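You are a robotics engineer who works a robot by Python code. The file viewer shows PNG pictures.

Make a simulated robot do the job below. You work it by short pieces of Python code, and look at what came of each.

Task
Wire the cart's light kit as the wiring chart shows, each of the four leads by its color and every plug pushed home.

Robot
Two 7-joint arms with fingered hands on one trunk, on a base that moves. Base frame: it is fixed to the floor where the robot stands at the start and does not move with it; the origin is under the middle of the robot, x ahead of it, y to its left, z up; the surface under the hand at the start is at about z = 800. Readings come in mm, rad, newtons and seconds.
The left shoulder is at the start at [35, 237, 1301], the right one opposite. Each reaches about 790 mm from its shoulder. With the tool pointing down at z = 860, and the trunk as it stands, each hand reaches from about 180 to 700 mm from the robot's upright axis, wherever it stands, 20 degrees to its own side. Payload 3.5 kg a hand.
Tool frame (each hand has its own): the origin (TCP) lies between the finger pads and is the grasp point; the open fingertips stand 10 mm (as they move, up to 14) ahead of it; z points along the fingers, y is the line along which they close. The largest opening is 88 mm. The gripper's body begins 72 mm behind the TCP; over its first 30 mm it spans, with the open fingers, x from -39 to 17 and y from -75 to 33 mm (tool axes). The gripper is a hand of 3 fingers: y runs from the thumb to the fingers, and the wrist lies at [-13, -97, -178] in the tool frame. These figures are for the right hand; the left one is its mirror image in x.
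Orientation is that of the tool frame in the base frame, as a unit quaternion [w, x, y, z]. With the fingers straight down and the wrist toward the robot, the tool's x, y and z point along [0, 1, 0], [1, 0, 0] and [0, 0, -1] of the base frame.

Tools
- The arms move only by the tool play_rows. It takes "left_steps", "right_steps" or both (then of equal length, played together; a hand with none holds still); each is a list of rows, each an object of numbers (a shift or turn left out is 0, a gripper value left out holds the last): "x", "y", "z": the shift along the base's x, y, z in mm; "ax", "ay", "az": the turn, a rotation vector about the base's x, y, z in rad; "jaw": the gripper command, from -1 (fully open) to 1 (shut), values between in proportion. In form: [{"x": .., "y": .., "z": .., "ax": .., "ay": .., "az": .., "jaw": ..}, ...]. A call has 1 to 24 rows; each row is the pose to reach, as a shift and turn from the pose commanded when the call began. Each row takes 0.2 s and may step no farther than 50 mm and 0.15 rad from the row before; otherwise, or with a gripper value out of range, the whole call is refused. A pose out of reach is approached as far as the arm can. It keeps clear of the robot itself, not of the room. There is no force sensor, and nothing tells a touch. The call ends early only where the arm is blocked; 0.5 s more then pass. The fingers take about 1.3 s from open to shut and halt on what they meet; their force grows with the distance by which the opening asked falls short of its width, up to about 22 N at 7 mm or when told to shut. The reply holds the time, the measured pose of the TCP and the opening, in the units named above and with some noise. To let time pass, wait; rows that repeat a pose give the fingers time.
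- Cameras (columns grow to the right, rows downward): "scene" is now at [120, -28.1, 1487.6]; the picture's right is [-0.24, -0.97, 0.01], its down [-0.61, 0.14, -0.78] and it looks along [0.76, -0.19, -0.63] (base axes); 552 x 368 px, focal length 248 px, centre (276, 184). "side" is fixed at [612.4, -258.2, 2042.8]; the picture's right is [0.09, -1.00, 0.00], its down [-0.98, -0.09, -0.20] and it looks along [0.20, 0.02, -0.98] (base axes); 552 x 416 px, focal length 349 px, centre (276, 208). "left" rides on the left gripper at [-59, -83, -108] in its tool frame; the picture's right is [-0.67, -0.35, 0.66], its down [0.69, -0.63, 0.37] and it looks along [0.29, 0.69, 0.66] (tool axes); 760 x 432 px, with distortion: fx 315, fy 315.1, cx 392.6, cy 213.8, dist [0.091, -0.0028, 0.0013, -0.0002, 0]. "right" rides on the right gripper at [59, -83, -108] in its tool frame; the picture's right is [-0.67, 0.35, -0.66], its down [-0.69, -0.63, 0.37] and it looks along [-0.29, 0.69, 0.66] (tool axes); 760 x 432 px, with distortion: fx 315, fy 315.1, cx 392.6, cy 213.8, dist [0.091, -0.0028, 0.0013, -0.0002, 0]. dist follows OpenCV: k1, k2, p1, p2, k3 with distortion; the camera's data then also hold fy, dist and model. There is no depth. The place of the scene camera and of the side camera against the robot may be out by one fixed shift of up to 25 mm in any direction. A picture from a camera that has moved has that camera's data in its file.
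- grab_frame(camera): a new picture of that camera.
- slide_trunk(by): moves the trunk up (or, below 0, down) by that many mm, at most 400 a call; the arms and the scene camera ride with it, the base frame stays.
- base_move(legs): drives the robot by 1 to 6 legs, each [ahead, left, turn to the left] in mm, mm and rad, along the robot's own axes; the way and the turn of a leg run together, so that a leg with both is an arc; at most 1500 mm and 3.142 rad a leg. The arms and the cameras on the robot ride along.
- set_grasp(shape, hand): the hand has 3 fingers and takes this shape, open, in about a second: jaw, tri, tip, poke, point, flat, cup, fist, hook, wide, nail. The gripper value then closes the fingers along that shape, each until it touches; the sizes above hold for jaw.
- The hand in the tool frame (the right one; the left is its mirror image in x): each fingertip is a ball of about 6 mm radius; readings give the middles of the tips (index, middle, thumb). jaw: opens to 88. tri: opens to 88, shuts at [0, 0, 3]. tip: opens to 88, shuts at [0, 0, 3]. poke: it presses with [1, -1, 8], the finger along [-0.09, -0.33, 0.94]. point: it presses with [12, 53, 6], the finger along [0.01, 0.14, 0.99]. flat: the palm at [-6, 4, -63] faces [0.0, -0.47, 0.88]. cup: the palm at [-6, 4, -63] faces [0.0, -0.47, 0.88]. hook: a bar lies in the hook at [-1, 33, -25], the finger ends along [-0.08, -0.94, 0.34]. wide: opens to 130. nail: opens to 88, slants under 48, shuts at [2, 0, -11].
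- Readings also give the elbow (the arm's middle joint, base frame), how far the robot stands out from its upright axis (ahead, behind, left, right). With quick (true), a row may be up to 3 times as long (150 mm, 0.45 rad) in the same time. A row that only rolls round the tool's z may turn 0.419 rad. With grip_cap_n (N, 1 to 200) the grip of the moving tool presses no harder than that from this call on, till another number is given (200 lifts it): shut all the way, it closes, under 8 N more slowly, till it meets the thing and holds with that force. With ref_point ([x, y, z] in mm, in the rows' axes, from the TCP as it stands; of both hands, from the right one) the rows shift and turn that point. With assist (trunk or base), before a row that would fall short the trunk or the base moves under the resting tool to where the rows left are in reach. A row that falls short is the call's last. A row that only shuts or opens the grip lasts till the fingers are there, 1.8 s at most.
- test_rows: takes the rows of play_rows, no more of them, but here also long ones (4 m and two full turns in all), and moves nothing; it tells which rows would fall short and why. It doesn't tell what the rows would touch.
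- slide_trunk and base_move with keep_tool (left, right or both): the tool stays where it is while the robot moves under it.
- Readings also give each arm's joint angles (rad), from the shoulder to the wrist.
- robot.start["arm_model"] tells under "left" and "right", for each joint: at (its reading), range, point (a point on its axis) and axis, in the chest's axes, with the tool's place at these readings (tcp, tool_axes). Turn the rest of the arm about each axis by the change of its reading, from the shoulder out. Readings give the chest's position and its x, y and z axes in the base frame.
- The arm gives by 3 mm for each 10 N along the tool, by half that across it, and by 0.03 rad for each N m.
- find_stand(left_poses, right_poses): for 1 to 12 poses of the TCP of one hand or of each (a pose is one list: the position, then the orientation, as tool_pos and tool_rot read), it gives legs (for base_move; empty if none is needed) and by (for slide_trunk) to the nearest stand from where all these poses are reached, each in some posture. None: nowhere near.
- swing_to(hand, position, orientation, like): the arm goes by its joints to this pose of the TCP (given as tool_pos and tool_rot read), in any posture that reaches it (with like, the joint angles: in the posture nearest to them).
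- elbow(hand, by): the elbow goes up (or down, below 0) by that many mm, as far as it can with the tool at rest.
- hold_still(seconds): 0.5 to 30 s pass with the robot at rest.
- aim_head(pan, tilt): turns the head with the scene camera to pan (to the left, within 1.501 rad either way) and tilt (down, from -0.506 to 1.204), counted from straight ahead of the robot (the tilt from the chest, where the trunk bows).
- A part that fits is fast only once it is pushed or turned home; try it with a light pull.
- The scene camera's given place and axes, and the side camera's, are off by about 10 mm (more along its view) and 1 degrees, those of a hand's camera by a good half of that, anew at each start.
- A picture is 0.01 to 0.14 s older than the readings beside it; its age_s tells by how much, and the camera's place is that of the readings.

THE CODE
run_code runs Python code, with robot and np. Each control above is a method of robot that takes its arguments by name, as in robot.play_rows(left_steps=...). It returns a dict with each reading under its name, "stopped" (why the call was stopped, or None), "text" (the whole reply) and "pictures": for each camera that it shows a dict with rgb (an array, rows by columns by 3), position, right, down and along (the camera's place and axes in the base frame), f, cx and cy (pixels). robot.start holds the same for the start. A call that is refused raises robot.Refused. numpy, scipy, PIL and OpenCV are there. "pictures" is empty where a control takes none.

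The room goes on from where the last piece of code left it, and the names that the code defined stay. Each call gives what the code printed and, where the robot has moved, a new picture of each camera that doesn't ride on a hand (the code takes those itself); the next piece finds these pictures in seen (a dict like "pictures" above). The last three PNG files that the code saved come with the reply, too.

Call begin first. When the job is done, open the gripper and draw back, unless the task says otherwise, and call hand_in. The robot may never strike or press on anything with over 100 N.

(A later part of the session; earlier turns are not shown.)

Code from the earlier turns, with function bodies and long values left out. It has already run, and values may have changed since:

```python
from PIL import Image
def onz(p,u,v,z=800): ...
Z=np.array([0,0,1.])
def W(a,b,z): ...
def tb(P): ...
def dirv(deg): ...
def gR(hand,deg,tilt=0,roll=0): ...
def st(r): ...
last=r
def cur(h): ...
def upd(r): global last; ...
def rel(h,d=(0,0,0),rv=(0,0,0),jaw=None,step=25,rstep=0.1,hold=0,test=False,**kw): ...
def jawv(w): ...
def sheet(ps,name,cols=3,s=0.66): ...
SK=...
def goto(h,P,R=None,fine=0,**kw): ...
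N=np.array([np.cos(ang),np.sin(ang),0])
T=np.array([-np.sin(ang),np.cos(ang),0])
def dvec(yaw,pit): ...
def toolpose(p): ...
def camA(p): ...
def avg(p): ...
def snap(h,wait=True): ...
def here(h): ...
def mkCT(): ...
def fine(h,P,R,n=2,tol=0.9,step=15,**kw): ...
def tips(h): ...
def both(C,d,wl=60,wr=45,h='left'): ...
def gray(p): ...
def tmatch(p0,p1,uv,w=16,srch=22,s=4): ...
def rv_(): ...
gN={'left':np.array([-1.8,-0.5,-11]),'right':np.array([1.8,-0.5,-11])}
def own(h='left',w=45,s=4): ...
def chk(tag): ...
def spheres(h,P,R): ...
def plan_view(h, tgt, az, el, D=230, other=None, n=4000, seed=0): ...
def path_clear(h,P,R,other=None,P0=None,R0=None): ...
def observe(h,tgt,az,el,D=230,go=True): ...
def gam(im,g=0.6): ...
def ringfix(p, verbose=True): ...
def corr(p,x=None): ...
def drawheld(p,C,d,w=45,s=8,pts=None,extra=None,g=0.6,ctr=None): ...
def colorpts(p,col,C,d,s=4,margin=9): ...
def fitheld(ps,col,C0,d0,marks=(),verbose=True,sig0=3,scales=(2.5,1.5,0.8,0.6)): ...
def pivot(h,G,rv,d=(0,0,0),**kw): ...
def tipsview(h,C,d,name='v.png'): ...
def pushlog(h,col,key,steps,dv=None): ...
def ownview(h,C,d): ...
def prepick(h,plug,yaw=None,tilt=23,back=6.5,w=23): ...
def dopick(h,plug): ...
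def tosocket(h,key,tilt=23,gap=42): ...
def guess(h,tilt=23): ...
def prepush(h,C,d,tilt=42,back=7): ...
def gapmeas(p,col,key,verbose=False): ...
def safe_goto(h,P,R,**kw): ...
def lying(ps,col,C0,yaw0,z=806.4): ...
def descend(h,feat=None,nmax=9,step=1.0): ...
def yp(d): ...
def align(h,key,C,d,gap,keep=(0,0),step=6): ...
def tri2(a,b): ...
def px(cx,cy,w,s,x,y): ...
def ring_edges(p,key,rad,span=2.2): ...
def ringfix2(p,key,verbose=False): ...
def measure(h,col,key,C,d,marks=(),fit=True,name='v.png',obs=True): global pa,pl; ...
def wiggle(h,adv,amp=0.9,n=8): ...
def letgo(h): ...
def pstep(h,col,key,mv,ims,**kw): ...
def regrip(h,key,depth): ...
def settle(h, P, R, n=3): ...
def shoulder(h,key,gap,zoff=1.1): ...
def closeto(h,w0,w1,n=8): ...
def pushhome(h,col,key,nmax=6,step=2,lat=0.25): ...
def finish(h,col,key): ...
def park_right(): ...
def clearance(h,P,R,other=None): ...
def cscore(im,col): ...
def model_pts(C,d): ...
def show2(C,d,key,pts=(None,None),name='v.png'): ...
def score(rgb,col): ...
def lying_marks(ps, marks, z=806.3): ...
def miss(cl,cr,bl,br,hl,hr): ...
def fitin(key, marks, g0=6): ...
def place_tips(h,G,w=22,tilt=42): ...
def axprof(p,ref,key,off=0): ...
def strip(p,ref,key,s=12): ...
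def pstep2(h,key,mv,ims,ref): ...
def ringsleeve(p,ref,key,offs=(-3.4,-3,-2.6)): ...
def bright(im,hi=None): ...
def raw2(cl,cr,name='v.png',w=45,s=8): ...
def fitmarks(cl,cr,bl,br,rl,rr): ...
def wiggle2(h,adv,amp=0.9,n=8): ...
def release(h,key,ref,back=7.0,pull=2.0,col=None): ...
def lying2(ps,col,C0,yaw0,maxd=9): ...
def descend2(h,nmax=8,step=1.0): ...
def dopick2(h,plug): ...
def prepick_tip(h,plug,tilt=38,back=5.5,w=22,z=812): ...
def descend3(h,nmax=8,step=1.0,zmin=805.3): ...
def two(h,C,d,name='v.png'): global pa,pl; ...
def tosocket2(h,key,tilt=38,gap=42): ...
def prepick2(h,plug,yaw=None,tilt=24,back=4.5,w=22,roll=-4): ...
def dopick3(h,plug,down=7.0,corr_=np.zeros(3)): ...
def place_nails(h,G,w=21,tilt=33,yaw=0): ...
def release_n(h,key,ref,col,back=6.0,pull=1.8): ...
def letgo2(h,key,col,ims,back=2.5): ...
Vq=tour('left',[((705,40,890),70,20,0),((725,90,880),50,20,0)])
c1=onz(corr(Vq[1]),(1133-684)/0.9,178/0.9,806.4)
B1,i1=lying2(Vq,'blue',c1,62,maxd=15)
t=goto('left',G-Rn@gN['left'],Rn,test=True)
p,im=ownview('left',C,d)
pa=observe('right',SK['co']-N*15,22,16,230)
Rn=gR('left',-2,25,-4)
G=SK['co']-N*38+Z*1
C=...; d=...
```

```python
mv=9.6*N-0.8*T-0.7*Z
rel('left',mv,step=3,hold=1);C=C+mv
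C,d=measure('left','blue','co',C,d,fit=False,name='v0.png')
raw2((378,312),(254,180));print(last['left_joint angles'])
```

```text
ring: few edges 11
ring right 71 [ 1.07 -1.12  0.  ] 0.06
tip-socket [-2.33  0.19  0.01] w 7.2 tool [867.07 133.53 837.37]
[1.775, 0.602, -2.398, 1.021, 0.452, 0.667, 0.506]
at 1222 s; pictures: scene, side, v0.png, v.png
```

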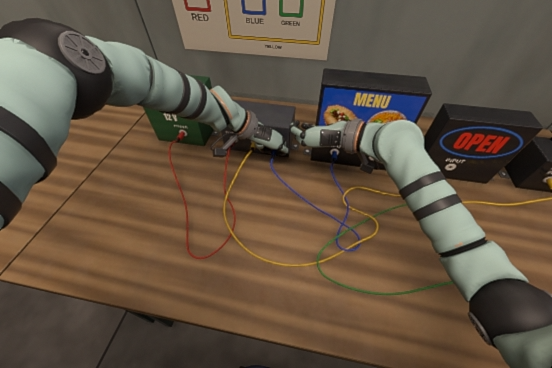

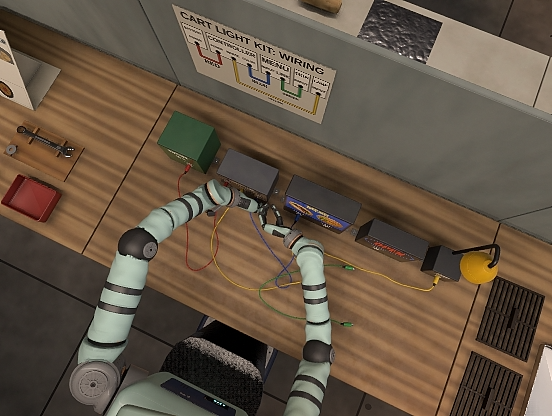

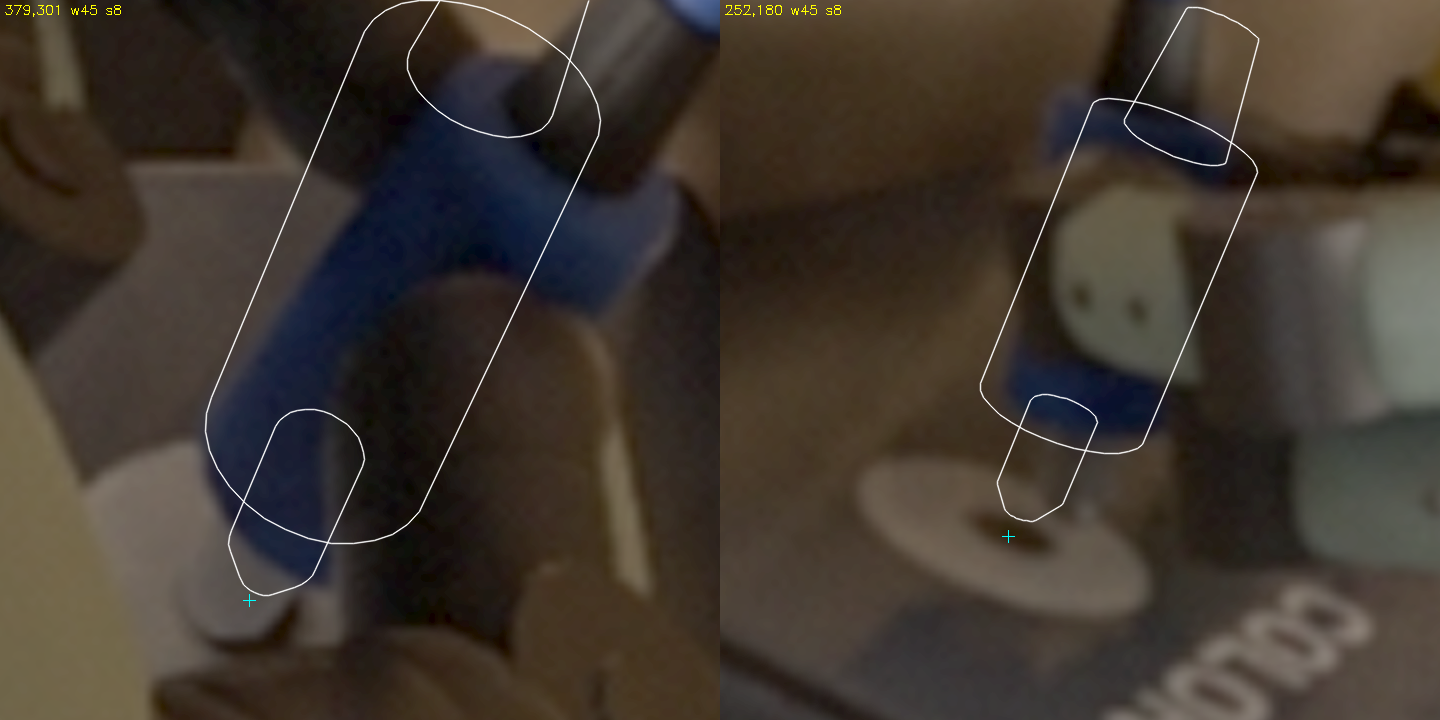

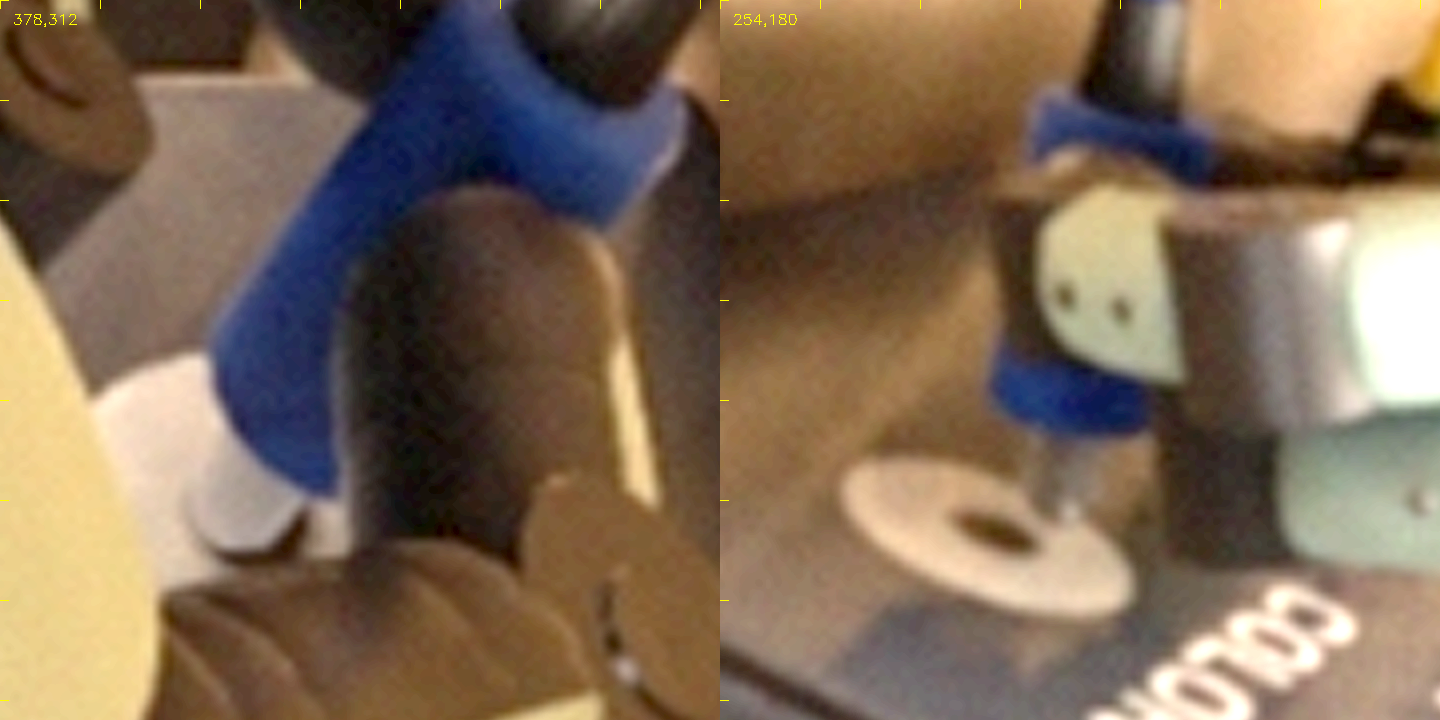

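```python
m=miss((378,312),(254,180),(238,508),(1057,492),(252,512),(997,528))
C,d=fitmarks((378,312),(254,180),(238,508),(1057,492),(572,58),(1133,112))
print(rel('left',15*N-3*Z,test=True)[:200]);print(rel('left',15*N,rv=-T*0.17,test=True)[:200])
print([j['range'] for j in robot.start['arm_model']['left']['joints']] if 'joints' in robot.start['arm_model']['left'] else robot.start['arm_model']['left'].keys())
st(last)
```

```text
miss [-4.12  2.44  2.39] [0.54 0.54] [0.28 0.28]
len 32.9 (32.3) res [0.54 0.54] [0.26 0.26] yaw,pitch (np.float64(0.8976280327889954), np.float64(13.317504310726097))
every row is in reach
left fingertips at the last pose, as now bent (base frame): [[868.0, -170.0, 842.0], [867.0, -156.0, 877.0], [876.0, -150.0, 842.0]]
every row is in reach
left fingertips at the last pose, as now bent (base frame): [[867.0, -170.0, 843.0], [861.0, -154.0, 877.0], [875.0, -150.0, 844.0]]
dict_keys(['at', 'range', 'point', 'axis', 'slides', 'tcp', 'tool_axes'])
left tb [867.96 134.29 836.7 ] w 7.2 q [1.775, 0.602, -2.398, 1.021, 0.452, 0.667, 0.506] elb [ 583.74  298.46 1178.3 ]
right tb [853.42  71.27 942.6 ] w 2.9 q [0.93, 0.215, -0.382, 1.22, 1.763, -0.929, -2.072] elb [ 510.72 -238.87  952.6 ]
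base [212.83   9.61] -0.335 chest [ 230.9    10.94 1147.1 ] pitch -7.9321313515464915 [[0.9337, -0.3268, -0.1461], [0.3303, 0.9439, -0.0003], [0.138, -0.0479, 0.9893]] [-224.0, 230.0] [663.0, 263.0, 358.0, 322.0] stopped None t 1221.7
at 1222 s; pictures: scene, side
```

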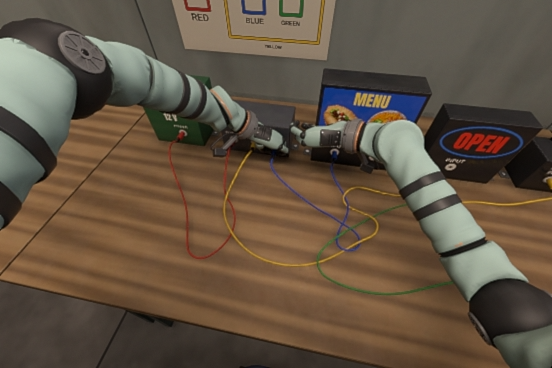

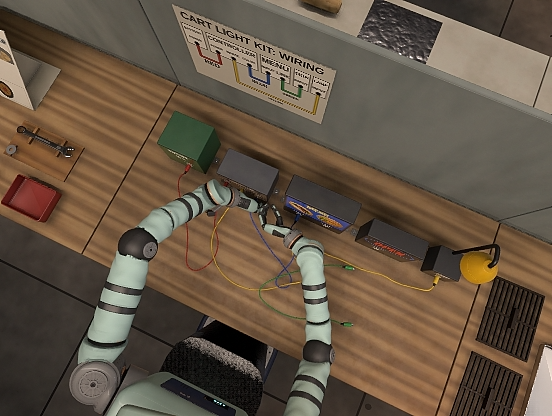

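```python
mv=0.8*N-2.2*T-2.5*Z
rel('left',mv,step=2,hold=1)
pl=snap('left',False);pa=ringfix2(snap('right',False),'co');raw2((378,312),(254,180),'v0.png')
rel('left',4.2*N,step=1.4,hold=1)
pl=snap('left',False);pa=ringfix2(snap('right',False),'co');raw2((378,312),(254,180))
print(last['left_grip_width'],tb(toolpose(pl)[0]))
```

```text
0.2 [873.48 131.01 832.62]
at 1224 s; pictures: scene, side, v0.png, v.png
```

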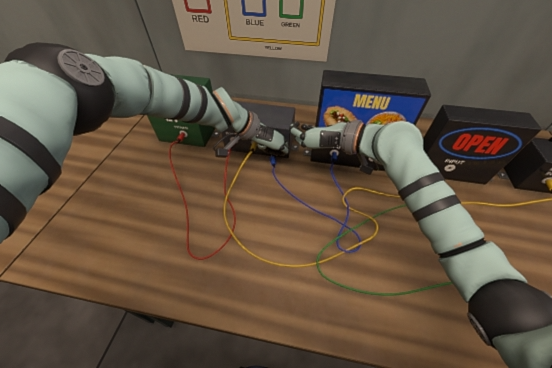

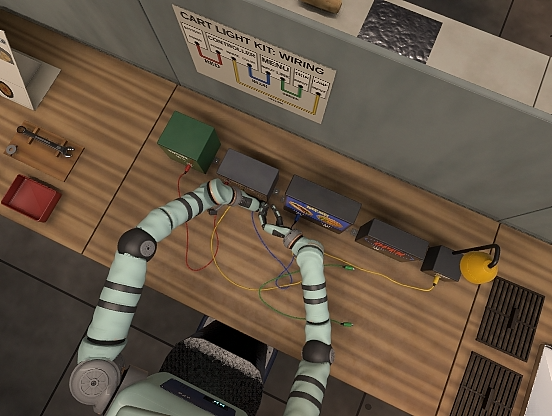

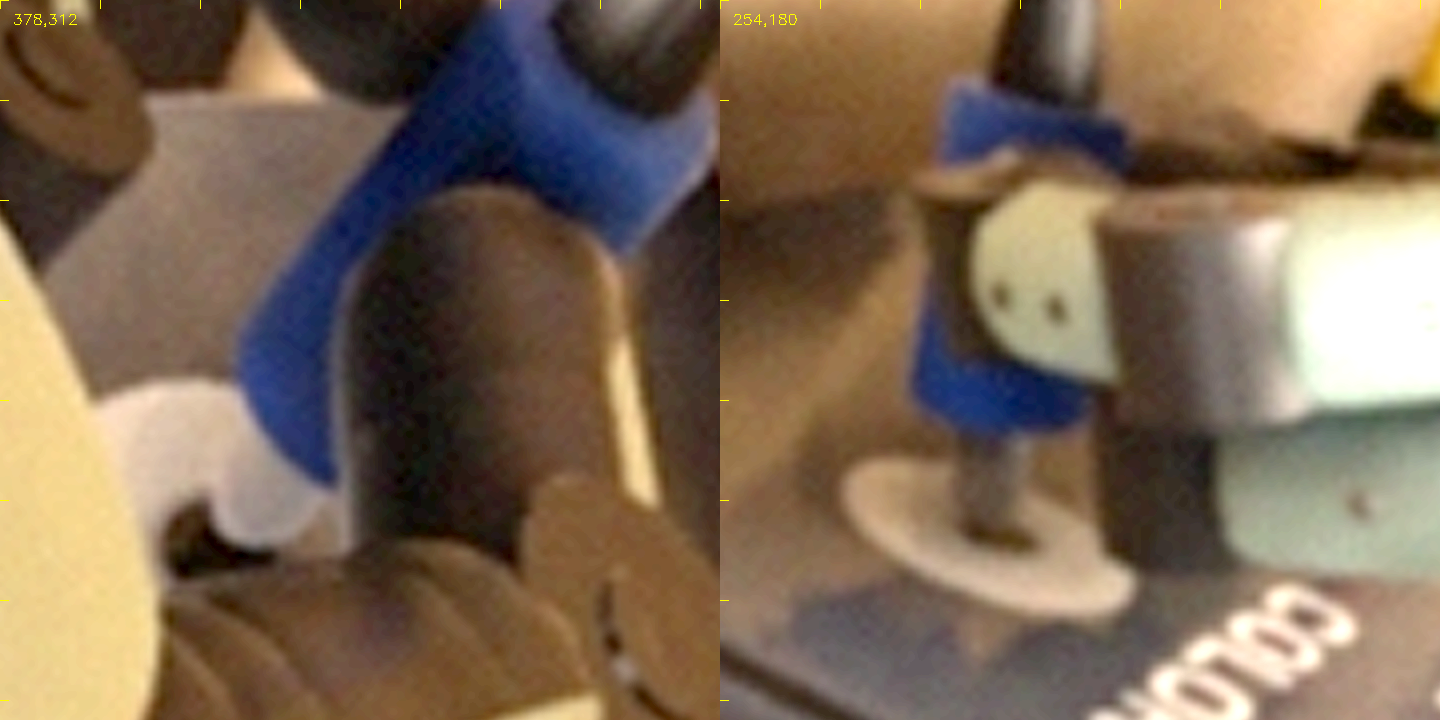

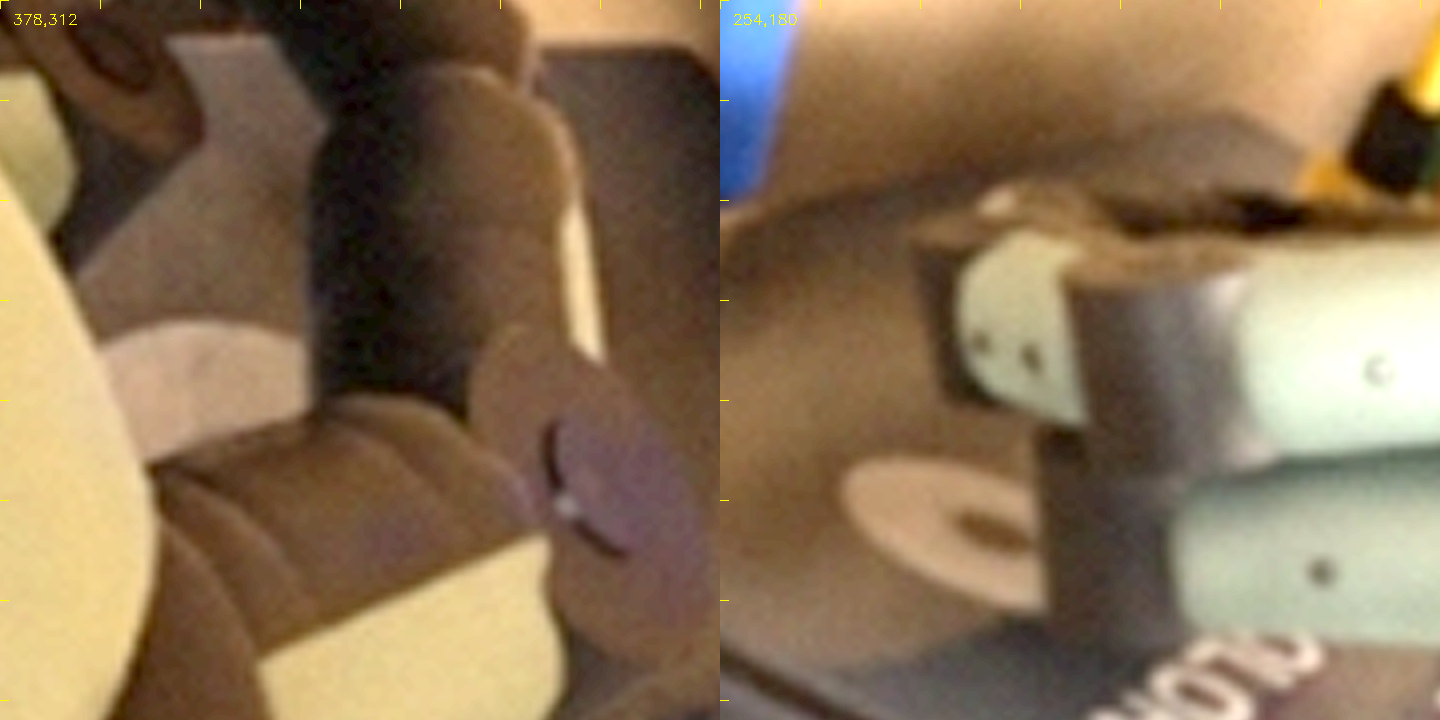

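```python
rel('left',-N*20+Z*5,step=10,jaw=jawv(22),grip_cap_n=200)
goto('left',W(815,135,850),gR('left',5,32),step=15)
upd(robot.elbow(hand='left',by=-90));st(last)
pl=snap('left');pa=snap('right',False)
sheet([pl,pa],'v0.png',2,0.9)
```

```text
left tb [816.95 138.4  850.5 ] w 22.5 q [1.518, 0.958, -1.73, 1.564, 1.552, -0.265, -0.595] elb [ 544.04  405.45 1152.  ]
right tb [854.    73.27 944.4 ] w 2.9 q [0.93, 0.218, -0.387, 1.218, 1.77, -0.923, -2.075] elb [ 510.6  -239.44  953.1 ]
base [212.83   9.61] -0.335 chest [ 230.75   12.9  1146.1 ] pitch -7.914776937063034 [[0.9337, -0.3272, -0.1453], [0.3304, 0.9438, -0.0018], [0.1377, -0.0463, 0.9894]] [-224.0, 230.0] [657.0, 263.0, 474.0, 321.0] stopped None t 1229.2
at 1230 s; pictures: scene, side, v0.png
```

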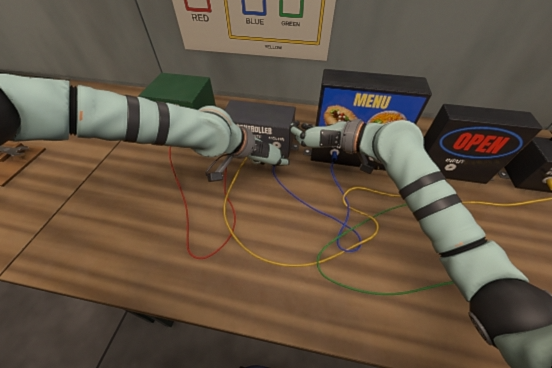

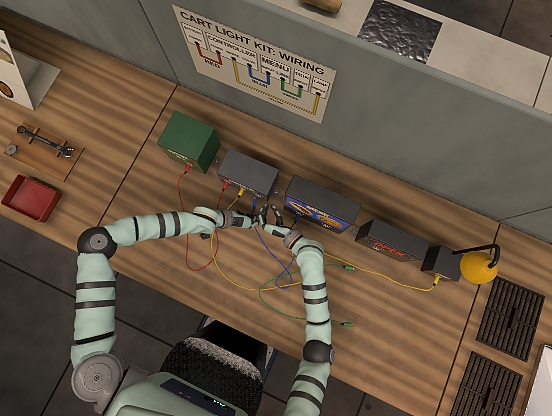

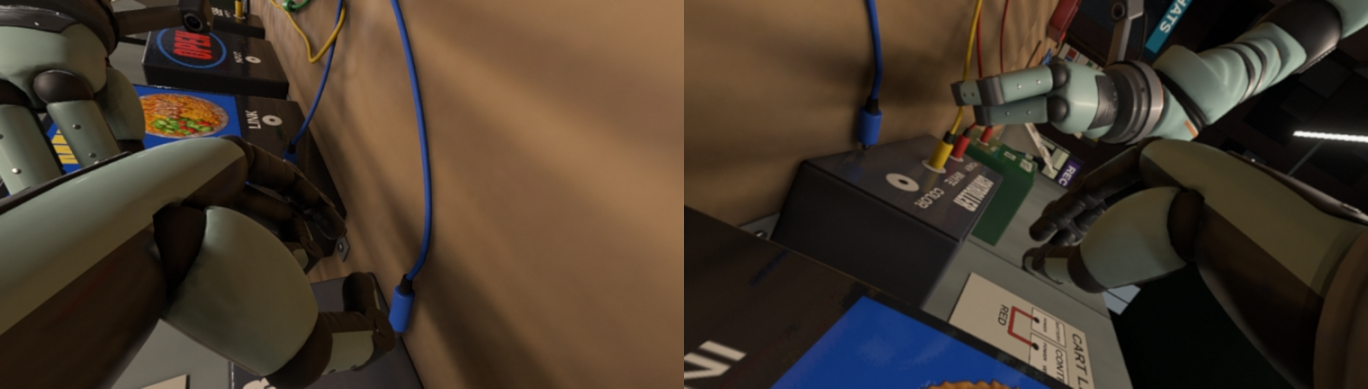

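```python
C0=tri2((402/0.9,311/0.9),((869-684)/0.9,127/0.9))[0];print(tb(C0))
C,d,pts=fitheld([pl,pa],'blue',C0,dirv(5))
show2(C,d,'co',pts)
```

```text
[870.24 144.42 805.33]
held [869.49 142.42 805.82] yaw,pitch [21.69  0.52] tip [890.21 150.66 806.02] sd [0.27 0.12 0.1  0.9  0.7 ]
at 1230 s; pictures: v.png
```

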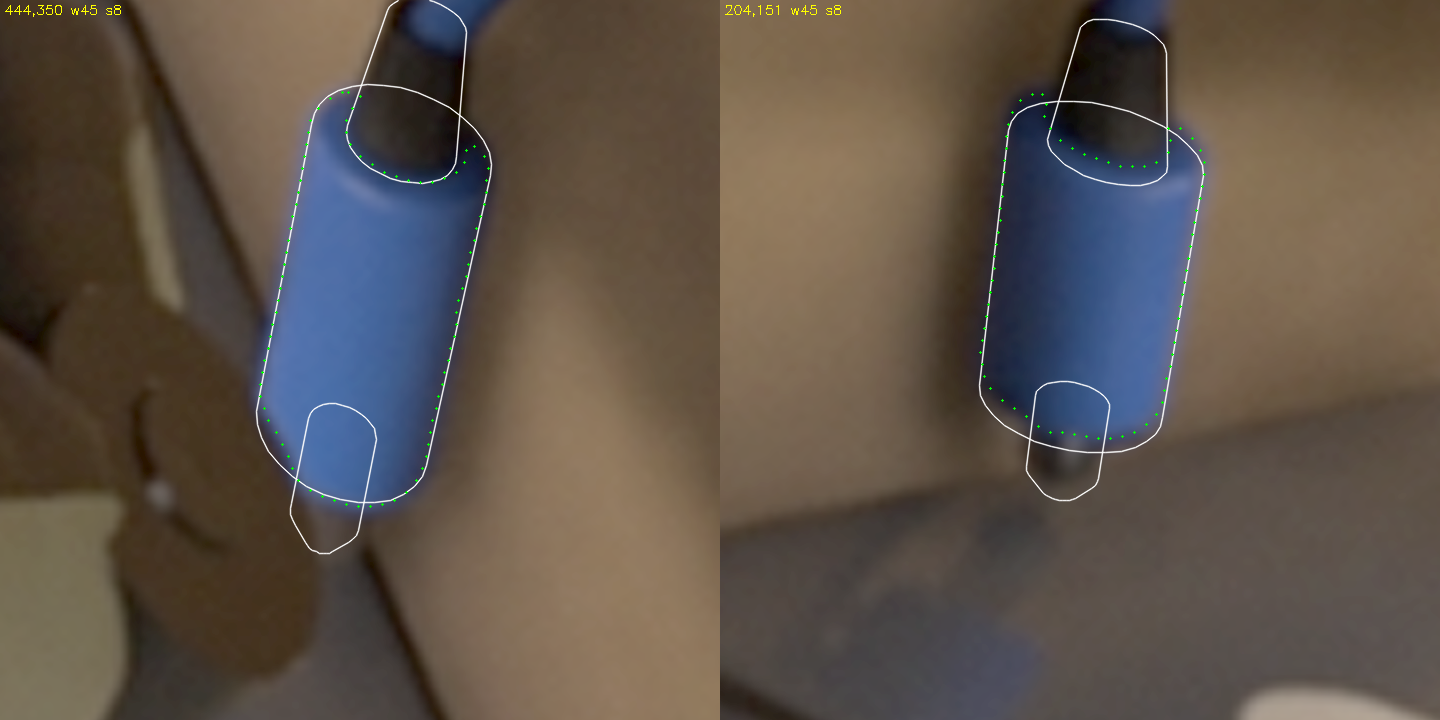

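```python
B1=(np.array([C[0],C[1],806.3])-N*0.7,dirv(21.7),21.7)
prepick2('left',B1,yaw=13,tilt=26,back=5)
print(last['left_joint angles'])
```

```text
clear -0.9239061286689321
errors [array([ 1.54, -0.42,  1.98]), array([1.88, 0.25, 0.36]), array([ 0.87, -1.04,  1.97])] [array([  5.74, -16.89,   0.97]), array([-2.19, 17.72, -0.06])]
[1.302, 0.752, -1.447, 1.126, 2.016, -0.447, -1.033]
at 1236 s; pictures: scene, side, v.png
```

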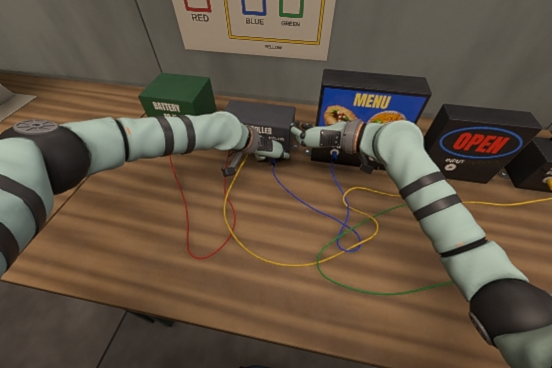

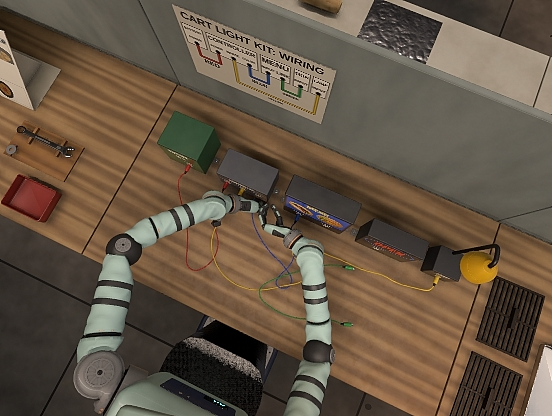

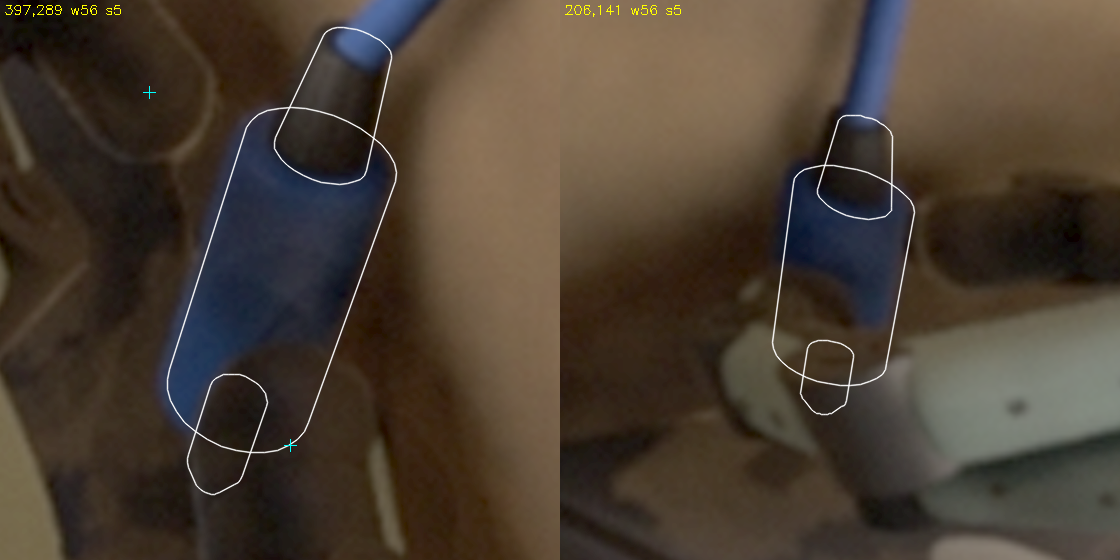

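```python
def pick_go(h,key,col,down=7.5,corr_=np.zeros(3),yaw=-4,tilt=25,gap=35,lift=None):
    sg=1 if h=='left' else -1
    rel(h,corr_-Z*2,step=1.5,hold=1);rel(h,-Z*(down-2),step=1.0,hold=2)
    P,R=here(h);print('z',(P+R@gN[h])[2].round(1))
    rel(h,jaw=1,grip_cap_n=5);rel(h,jaw=1,hold=1);print(last[h+'_grip_width'],last[h+'_fingertips'])
    rel(h,Z*16-N*8 if lift is None else lift,step=6,jaw=1,grip_cap_n=6);print(last[h+'_grip_width'],last[h+'_fingertips'])
    Rn=gR(h,yaw*sg,tilt,-4*sg);G=SK[key]-N*gap+Z*0.5
    goto(h,G-Rn@gN[h],Rn,step=9,rstep=0.08)
    P,R=here(h);C=P+R@gN[h]+N*5-Z*1+T*sg
    return measure(h,col,key,C,dvec(2*sg,3))
C,d=pick_go('left','co','blue',7.5,-1.2*N)
```

```text
z 807.9
9.2 [[-2.9, 9.6, -10.7], [6.8, -4.0, -44.7], [-1.9, -12.2, -12.3]]
8.5 [[-2.5, 8.9, -10.6], [7.0, -1.7, -46.5], [-2.3, -13.5, -11.2]]
ring left 14 [-0.34 -0.74 -0.16] 0.12
ring right 72 [ 1.5  -0.04  0.  ] 0.04
held [859.97 134.68 843.85] yaw,pitch [ 1.92 -1.67] tip [882.25 135.43 843.2 ] sd [0.28 0.39 0.25 3.06 1.76]
tip-socket [-7.92  0.2  -1.96] w 8.5 tool [859.64 131.48 836.16]
at 1243 s; pictures: scene, side, v.png
```

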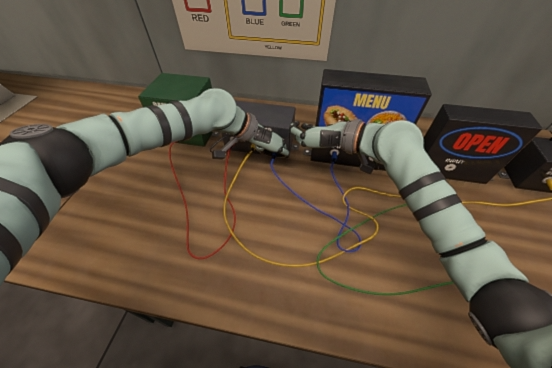

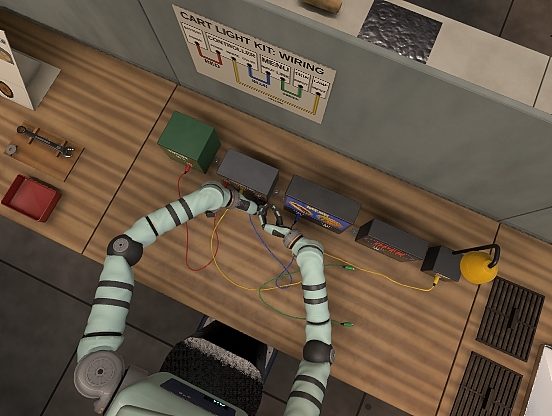

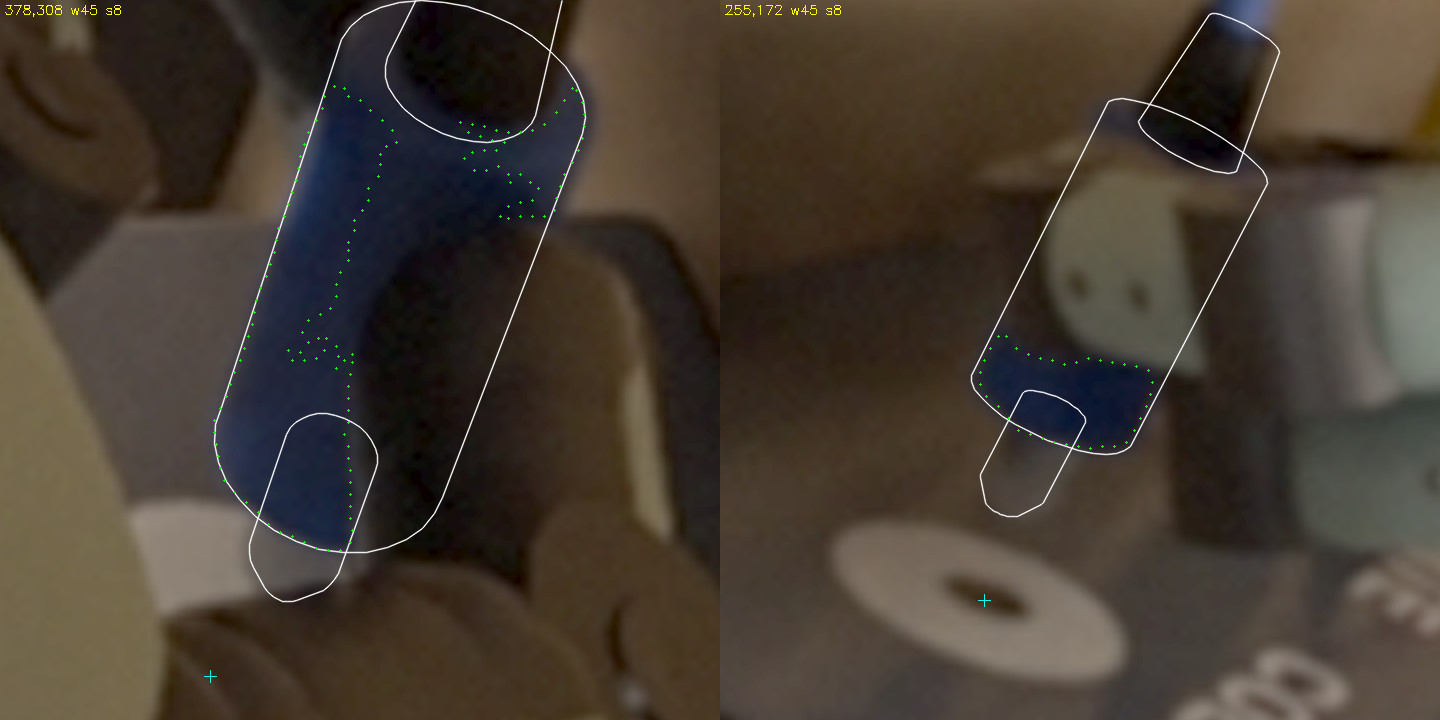

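```python
mv=5.8*N-0.3*T+1.7*Z
rel('left',mv,step=3,hold=1);C=C+mv
pl=snap('left',False);pa=ringfix2(snap('right',False),'co');raw2((378,312),(254,180))
print(last['left_grip_width'],tb(toolpose(pl)[0]))
```

```text
8.5 [866.84 132.46 837.86]
at 1245 s; pictures: scene, side, v.png
```

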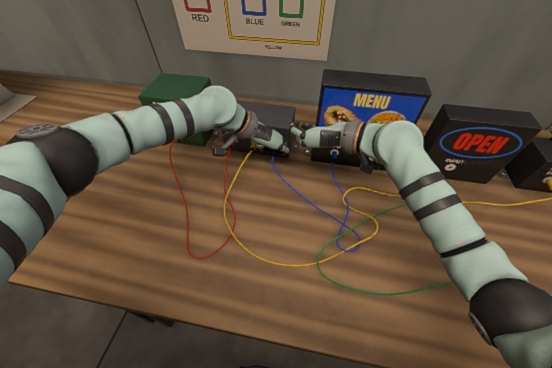

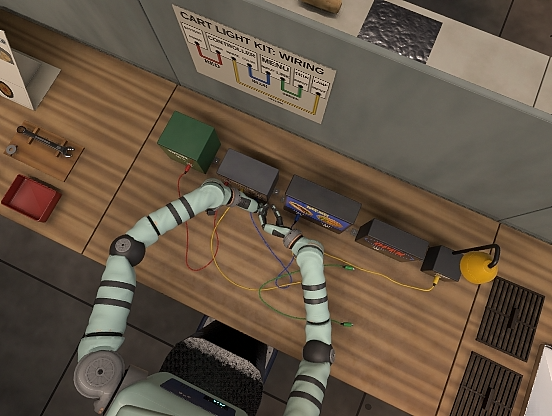

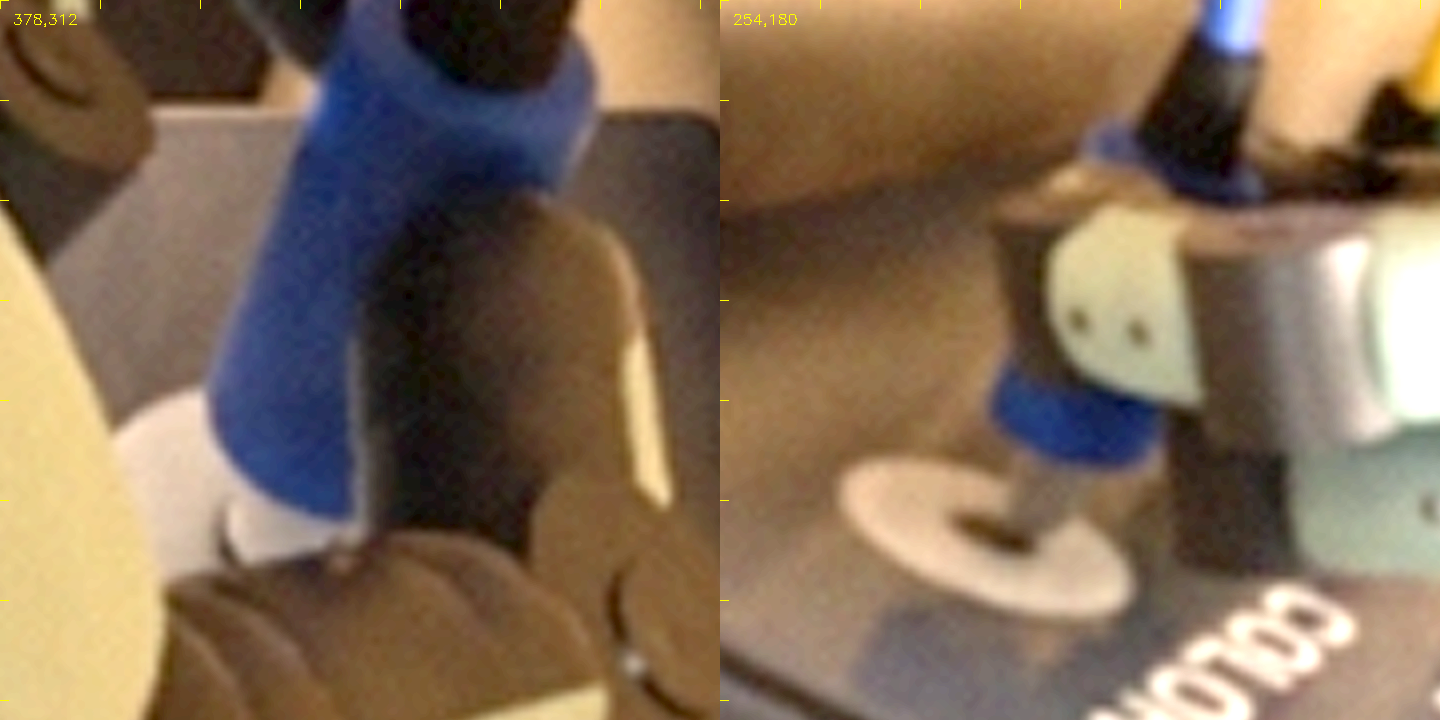

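```python
m=miss((378,312),(254,180),(275,525),(1036,507),(267,546),(995,530))
mv=0.5*N-T*m[1]*0.8-Z*m[2]*0.9
rel('left',mv,step=1.5,hold=1);rel('left',5*N,step=1.3,hold=1)
pl=snap('left',False);pa=ringfix2(snap('right',False),'co');raw2((378,312),(254,180))
print(last['left_grip_width'],tb(toolpose(pl)[0]))
```

```text
miss [-3.17  1.22  1.26] [0.15 0.15] [0.3 0.3]
7.8 [870.86 132.91 836.21]
at 1252 s; pictures: scene, side, v.png
```

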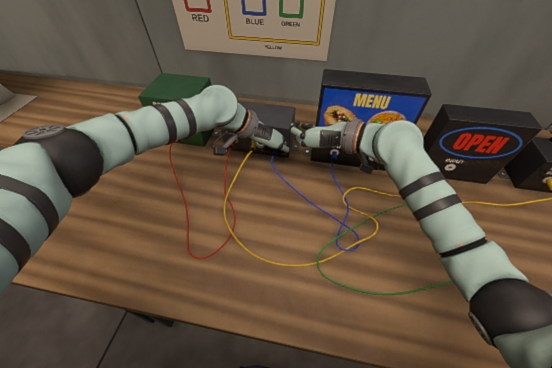

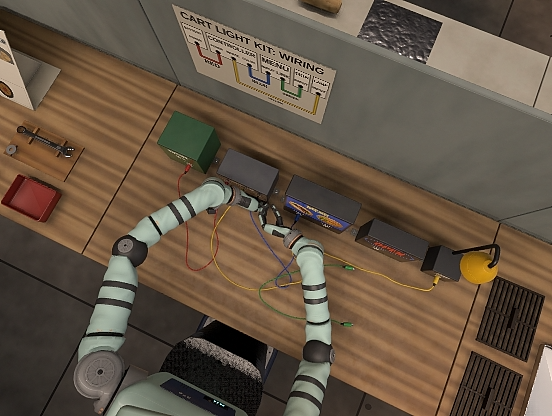

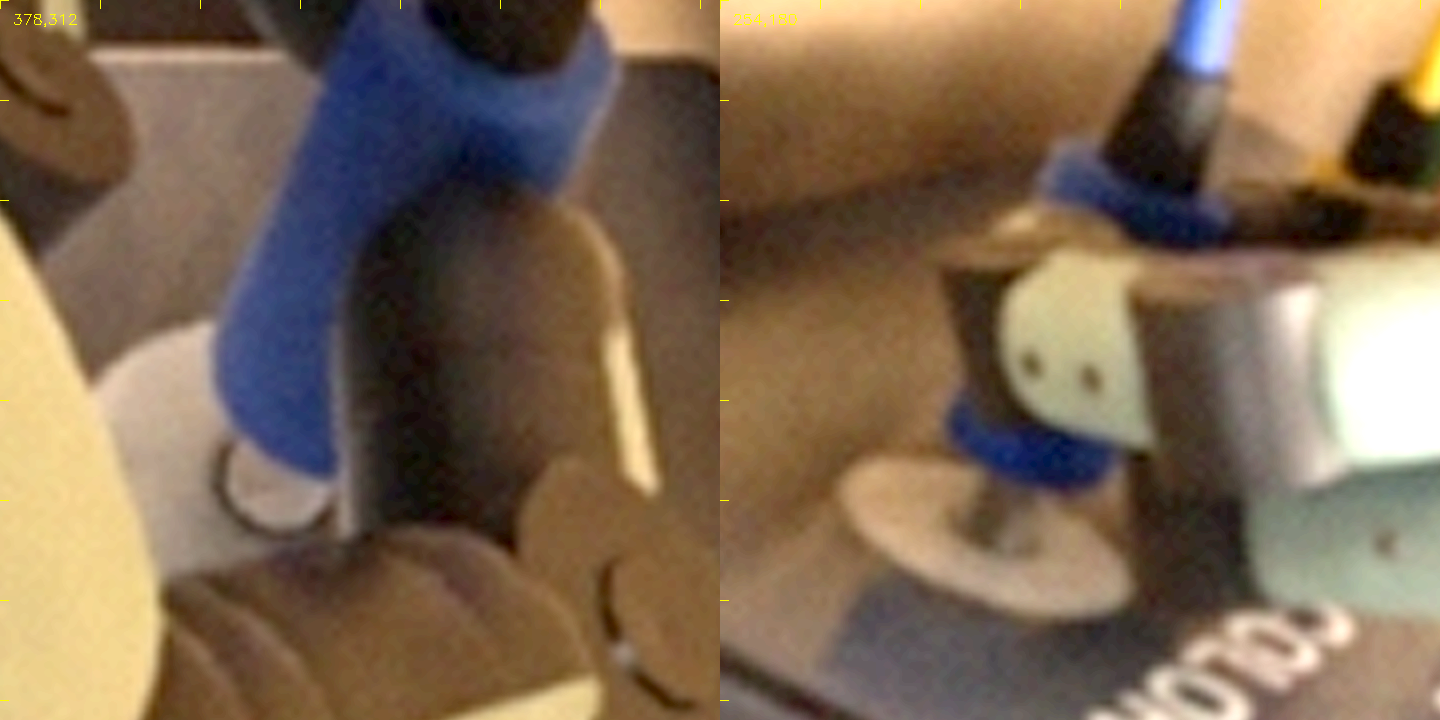

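```python
pRef=pa;ims=[]
C=SK['co']-N*20;d=N
rel('left',0.5*N,jaw=1,grip_cap_n=18,hold=1)
pivot('left',C-d*3,-T*np.radians(9),1.5*N+0.3*Z,rstep=0.04,hold=1)
pstep2('left','co',None,ims,pRef)
pstep2('left','co',2.5*N+0.2*T+0.3*Z,ims,pRef)
wiggle('left',2.0,amp=0.8)
pstep2('left','co',None,ims,pRef)
Image.fromarray(bright(np.vstack(ims))).save('v.png');print(last['left_joint angles'])
```

```text
tool [873.03 131.84 837.44] w 5.8 [ -2.9   7.  -11. ] [ -3.4 -12.8 -11.3]
tool [875.28 131.89 836.53] w 5.9 [ -2.9   7.  -11. ] [ -3.4 -12.8 -11.3]
tool [878.22 131.84 837.12] w 6.3 [-3.2  8.3 -9.8] [ -4.1 -12.4 -10.8]
[1.232, 0.737, -1.211, 1.07, 2.231, -0.679, -1.52]
at 1258 s; pictures: scene, side, v.png
```

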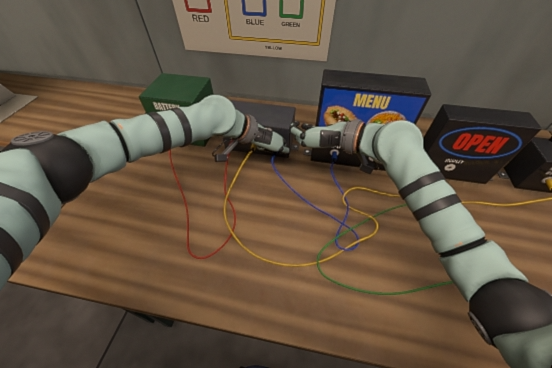

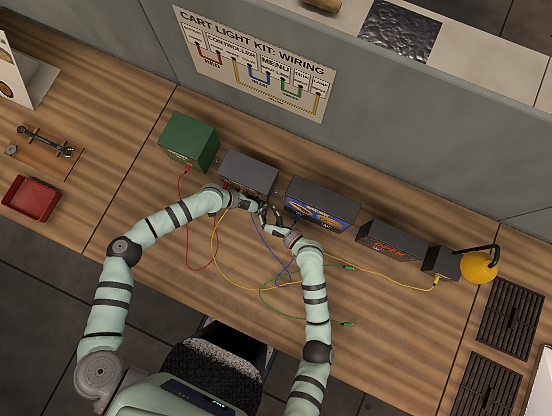

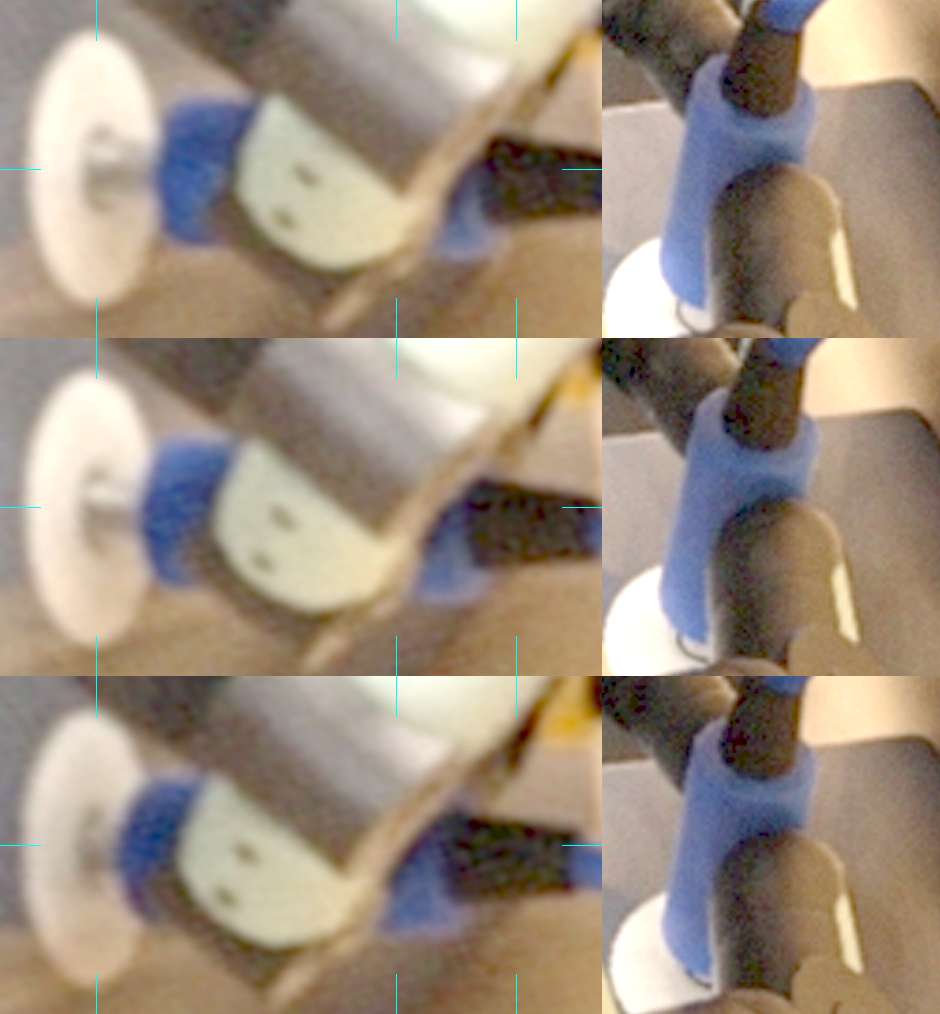

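```python
ims=[]
rel('left',0.8*Z+0.8*N,jaw=1,grip_cap_n=20,hold=1)
wiggle('left',1.8,amp=0.7)
pstep2('left','co',None,ims,pRef)
wiggle('left',2.0,amp=0.7)
pstep2('left','co',None,ims,pRef)
Image.fromarray(bright(np.vstack(ims))).save('v.png')
```

```text
tool [880.53 131.92 838.19] w 6.2 [ -3.7   8.2 -11.3] [ -3.8 -12.4 -12.1]
tool [882.34 132.86 837.24] w 6.1 [-3.7  7.4 -9.4] [ -3.8 -12.4 -12.1]
at 1262 s; pictures: scene, side, v.png
```

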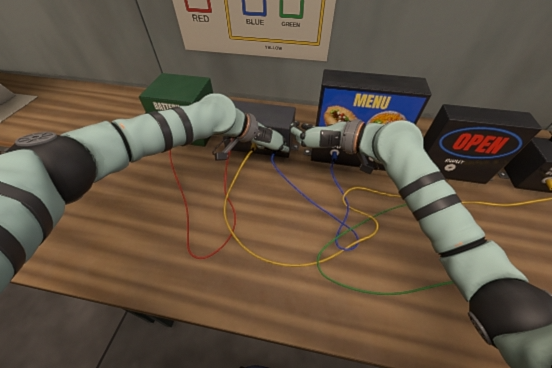

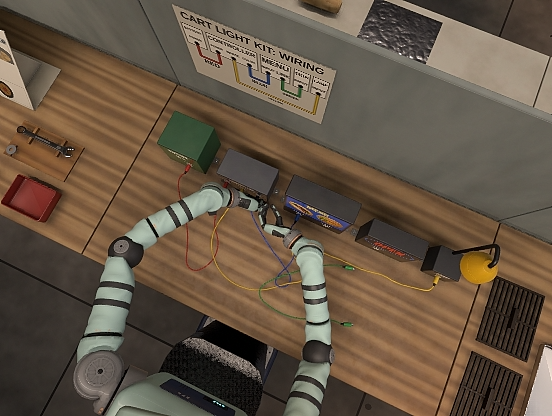

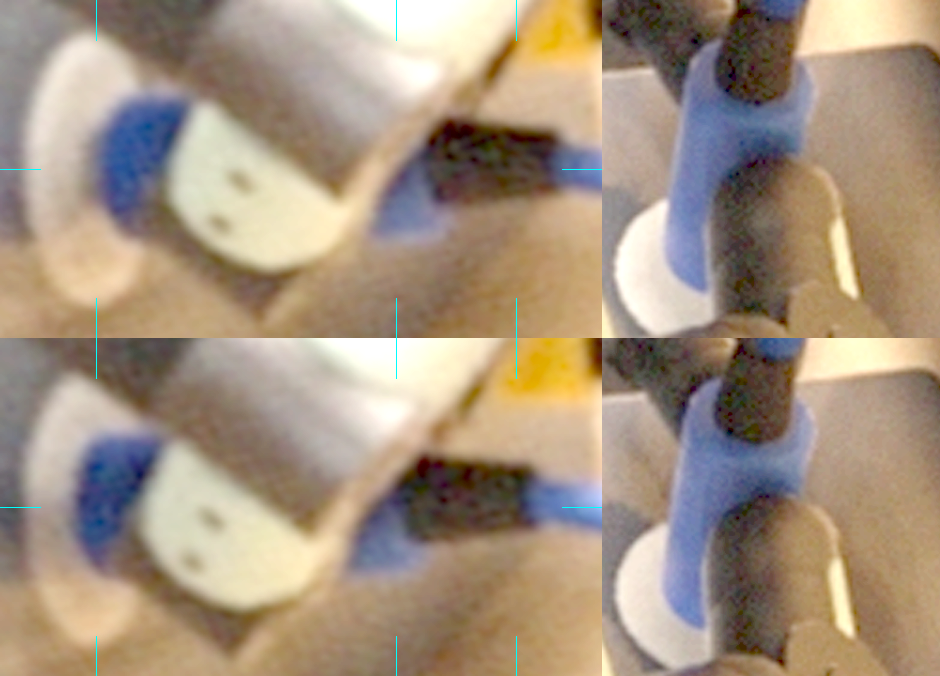

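```python
ims=[]
wiggle2('left',1.5*N-0.4*Z+0.3*T,0.6)
pstep2('left','co',None,ims,pRef)
wiggle2('left',1.2*N-0.1*Z,0.5)
pstep2('left','co',None,ims,pRef)
Image.fromarray(bright(np.vstack(ims))).save('v.png')
```

```text
tool [882.83 132.86 837.78] w 6.1 [-3.7  7.4 -9.4] [ -3.8 -12.4 -12.1]
tool [883.19 132.47 837.7 ] w 6.2 [ -4.1   7.  -11. ] [ -3.8 -12.4 -12.1]
at 1266 s; pictures: scene, side, v.png
```

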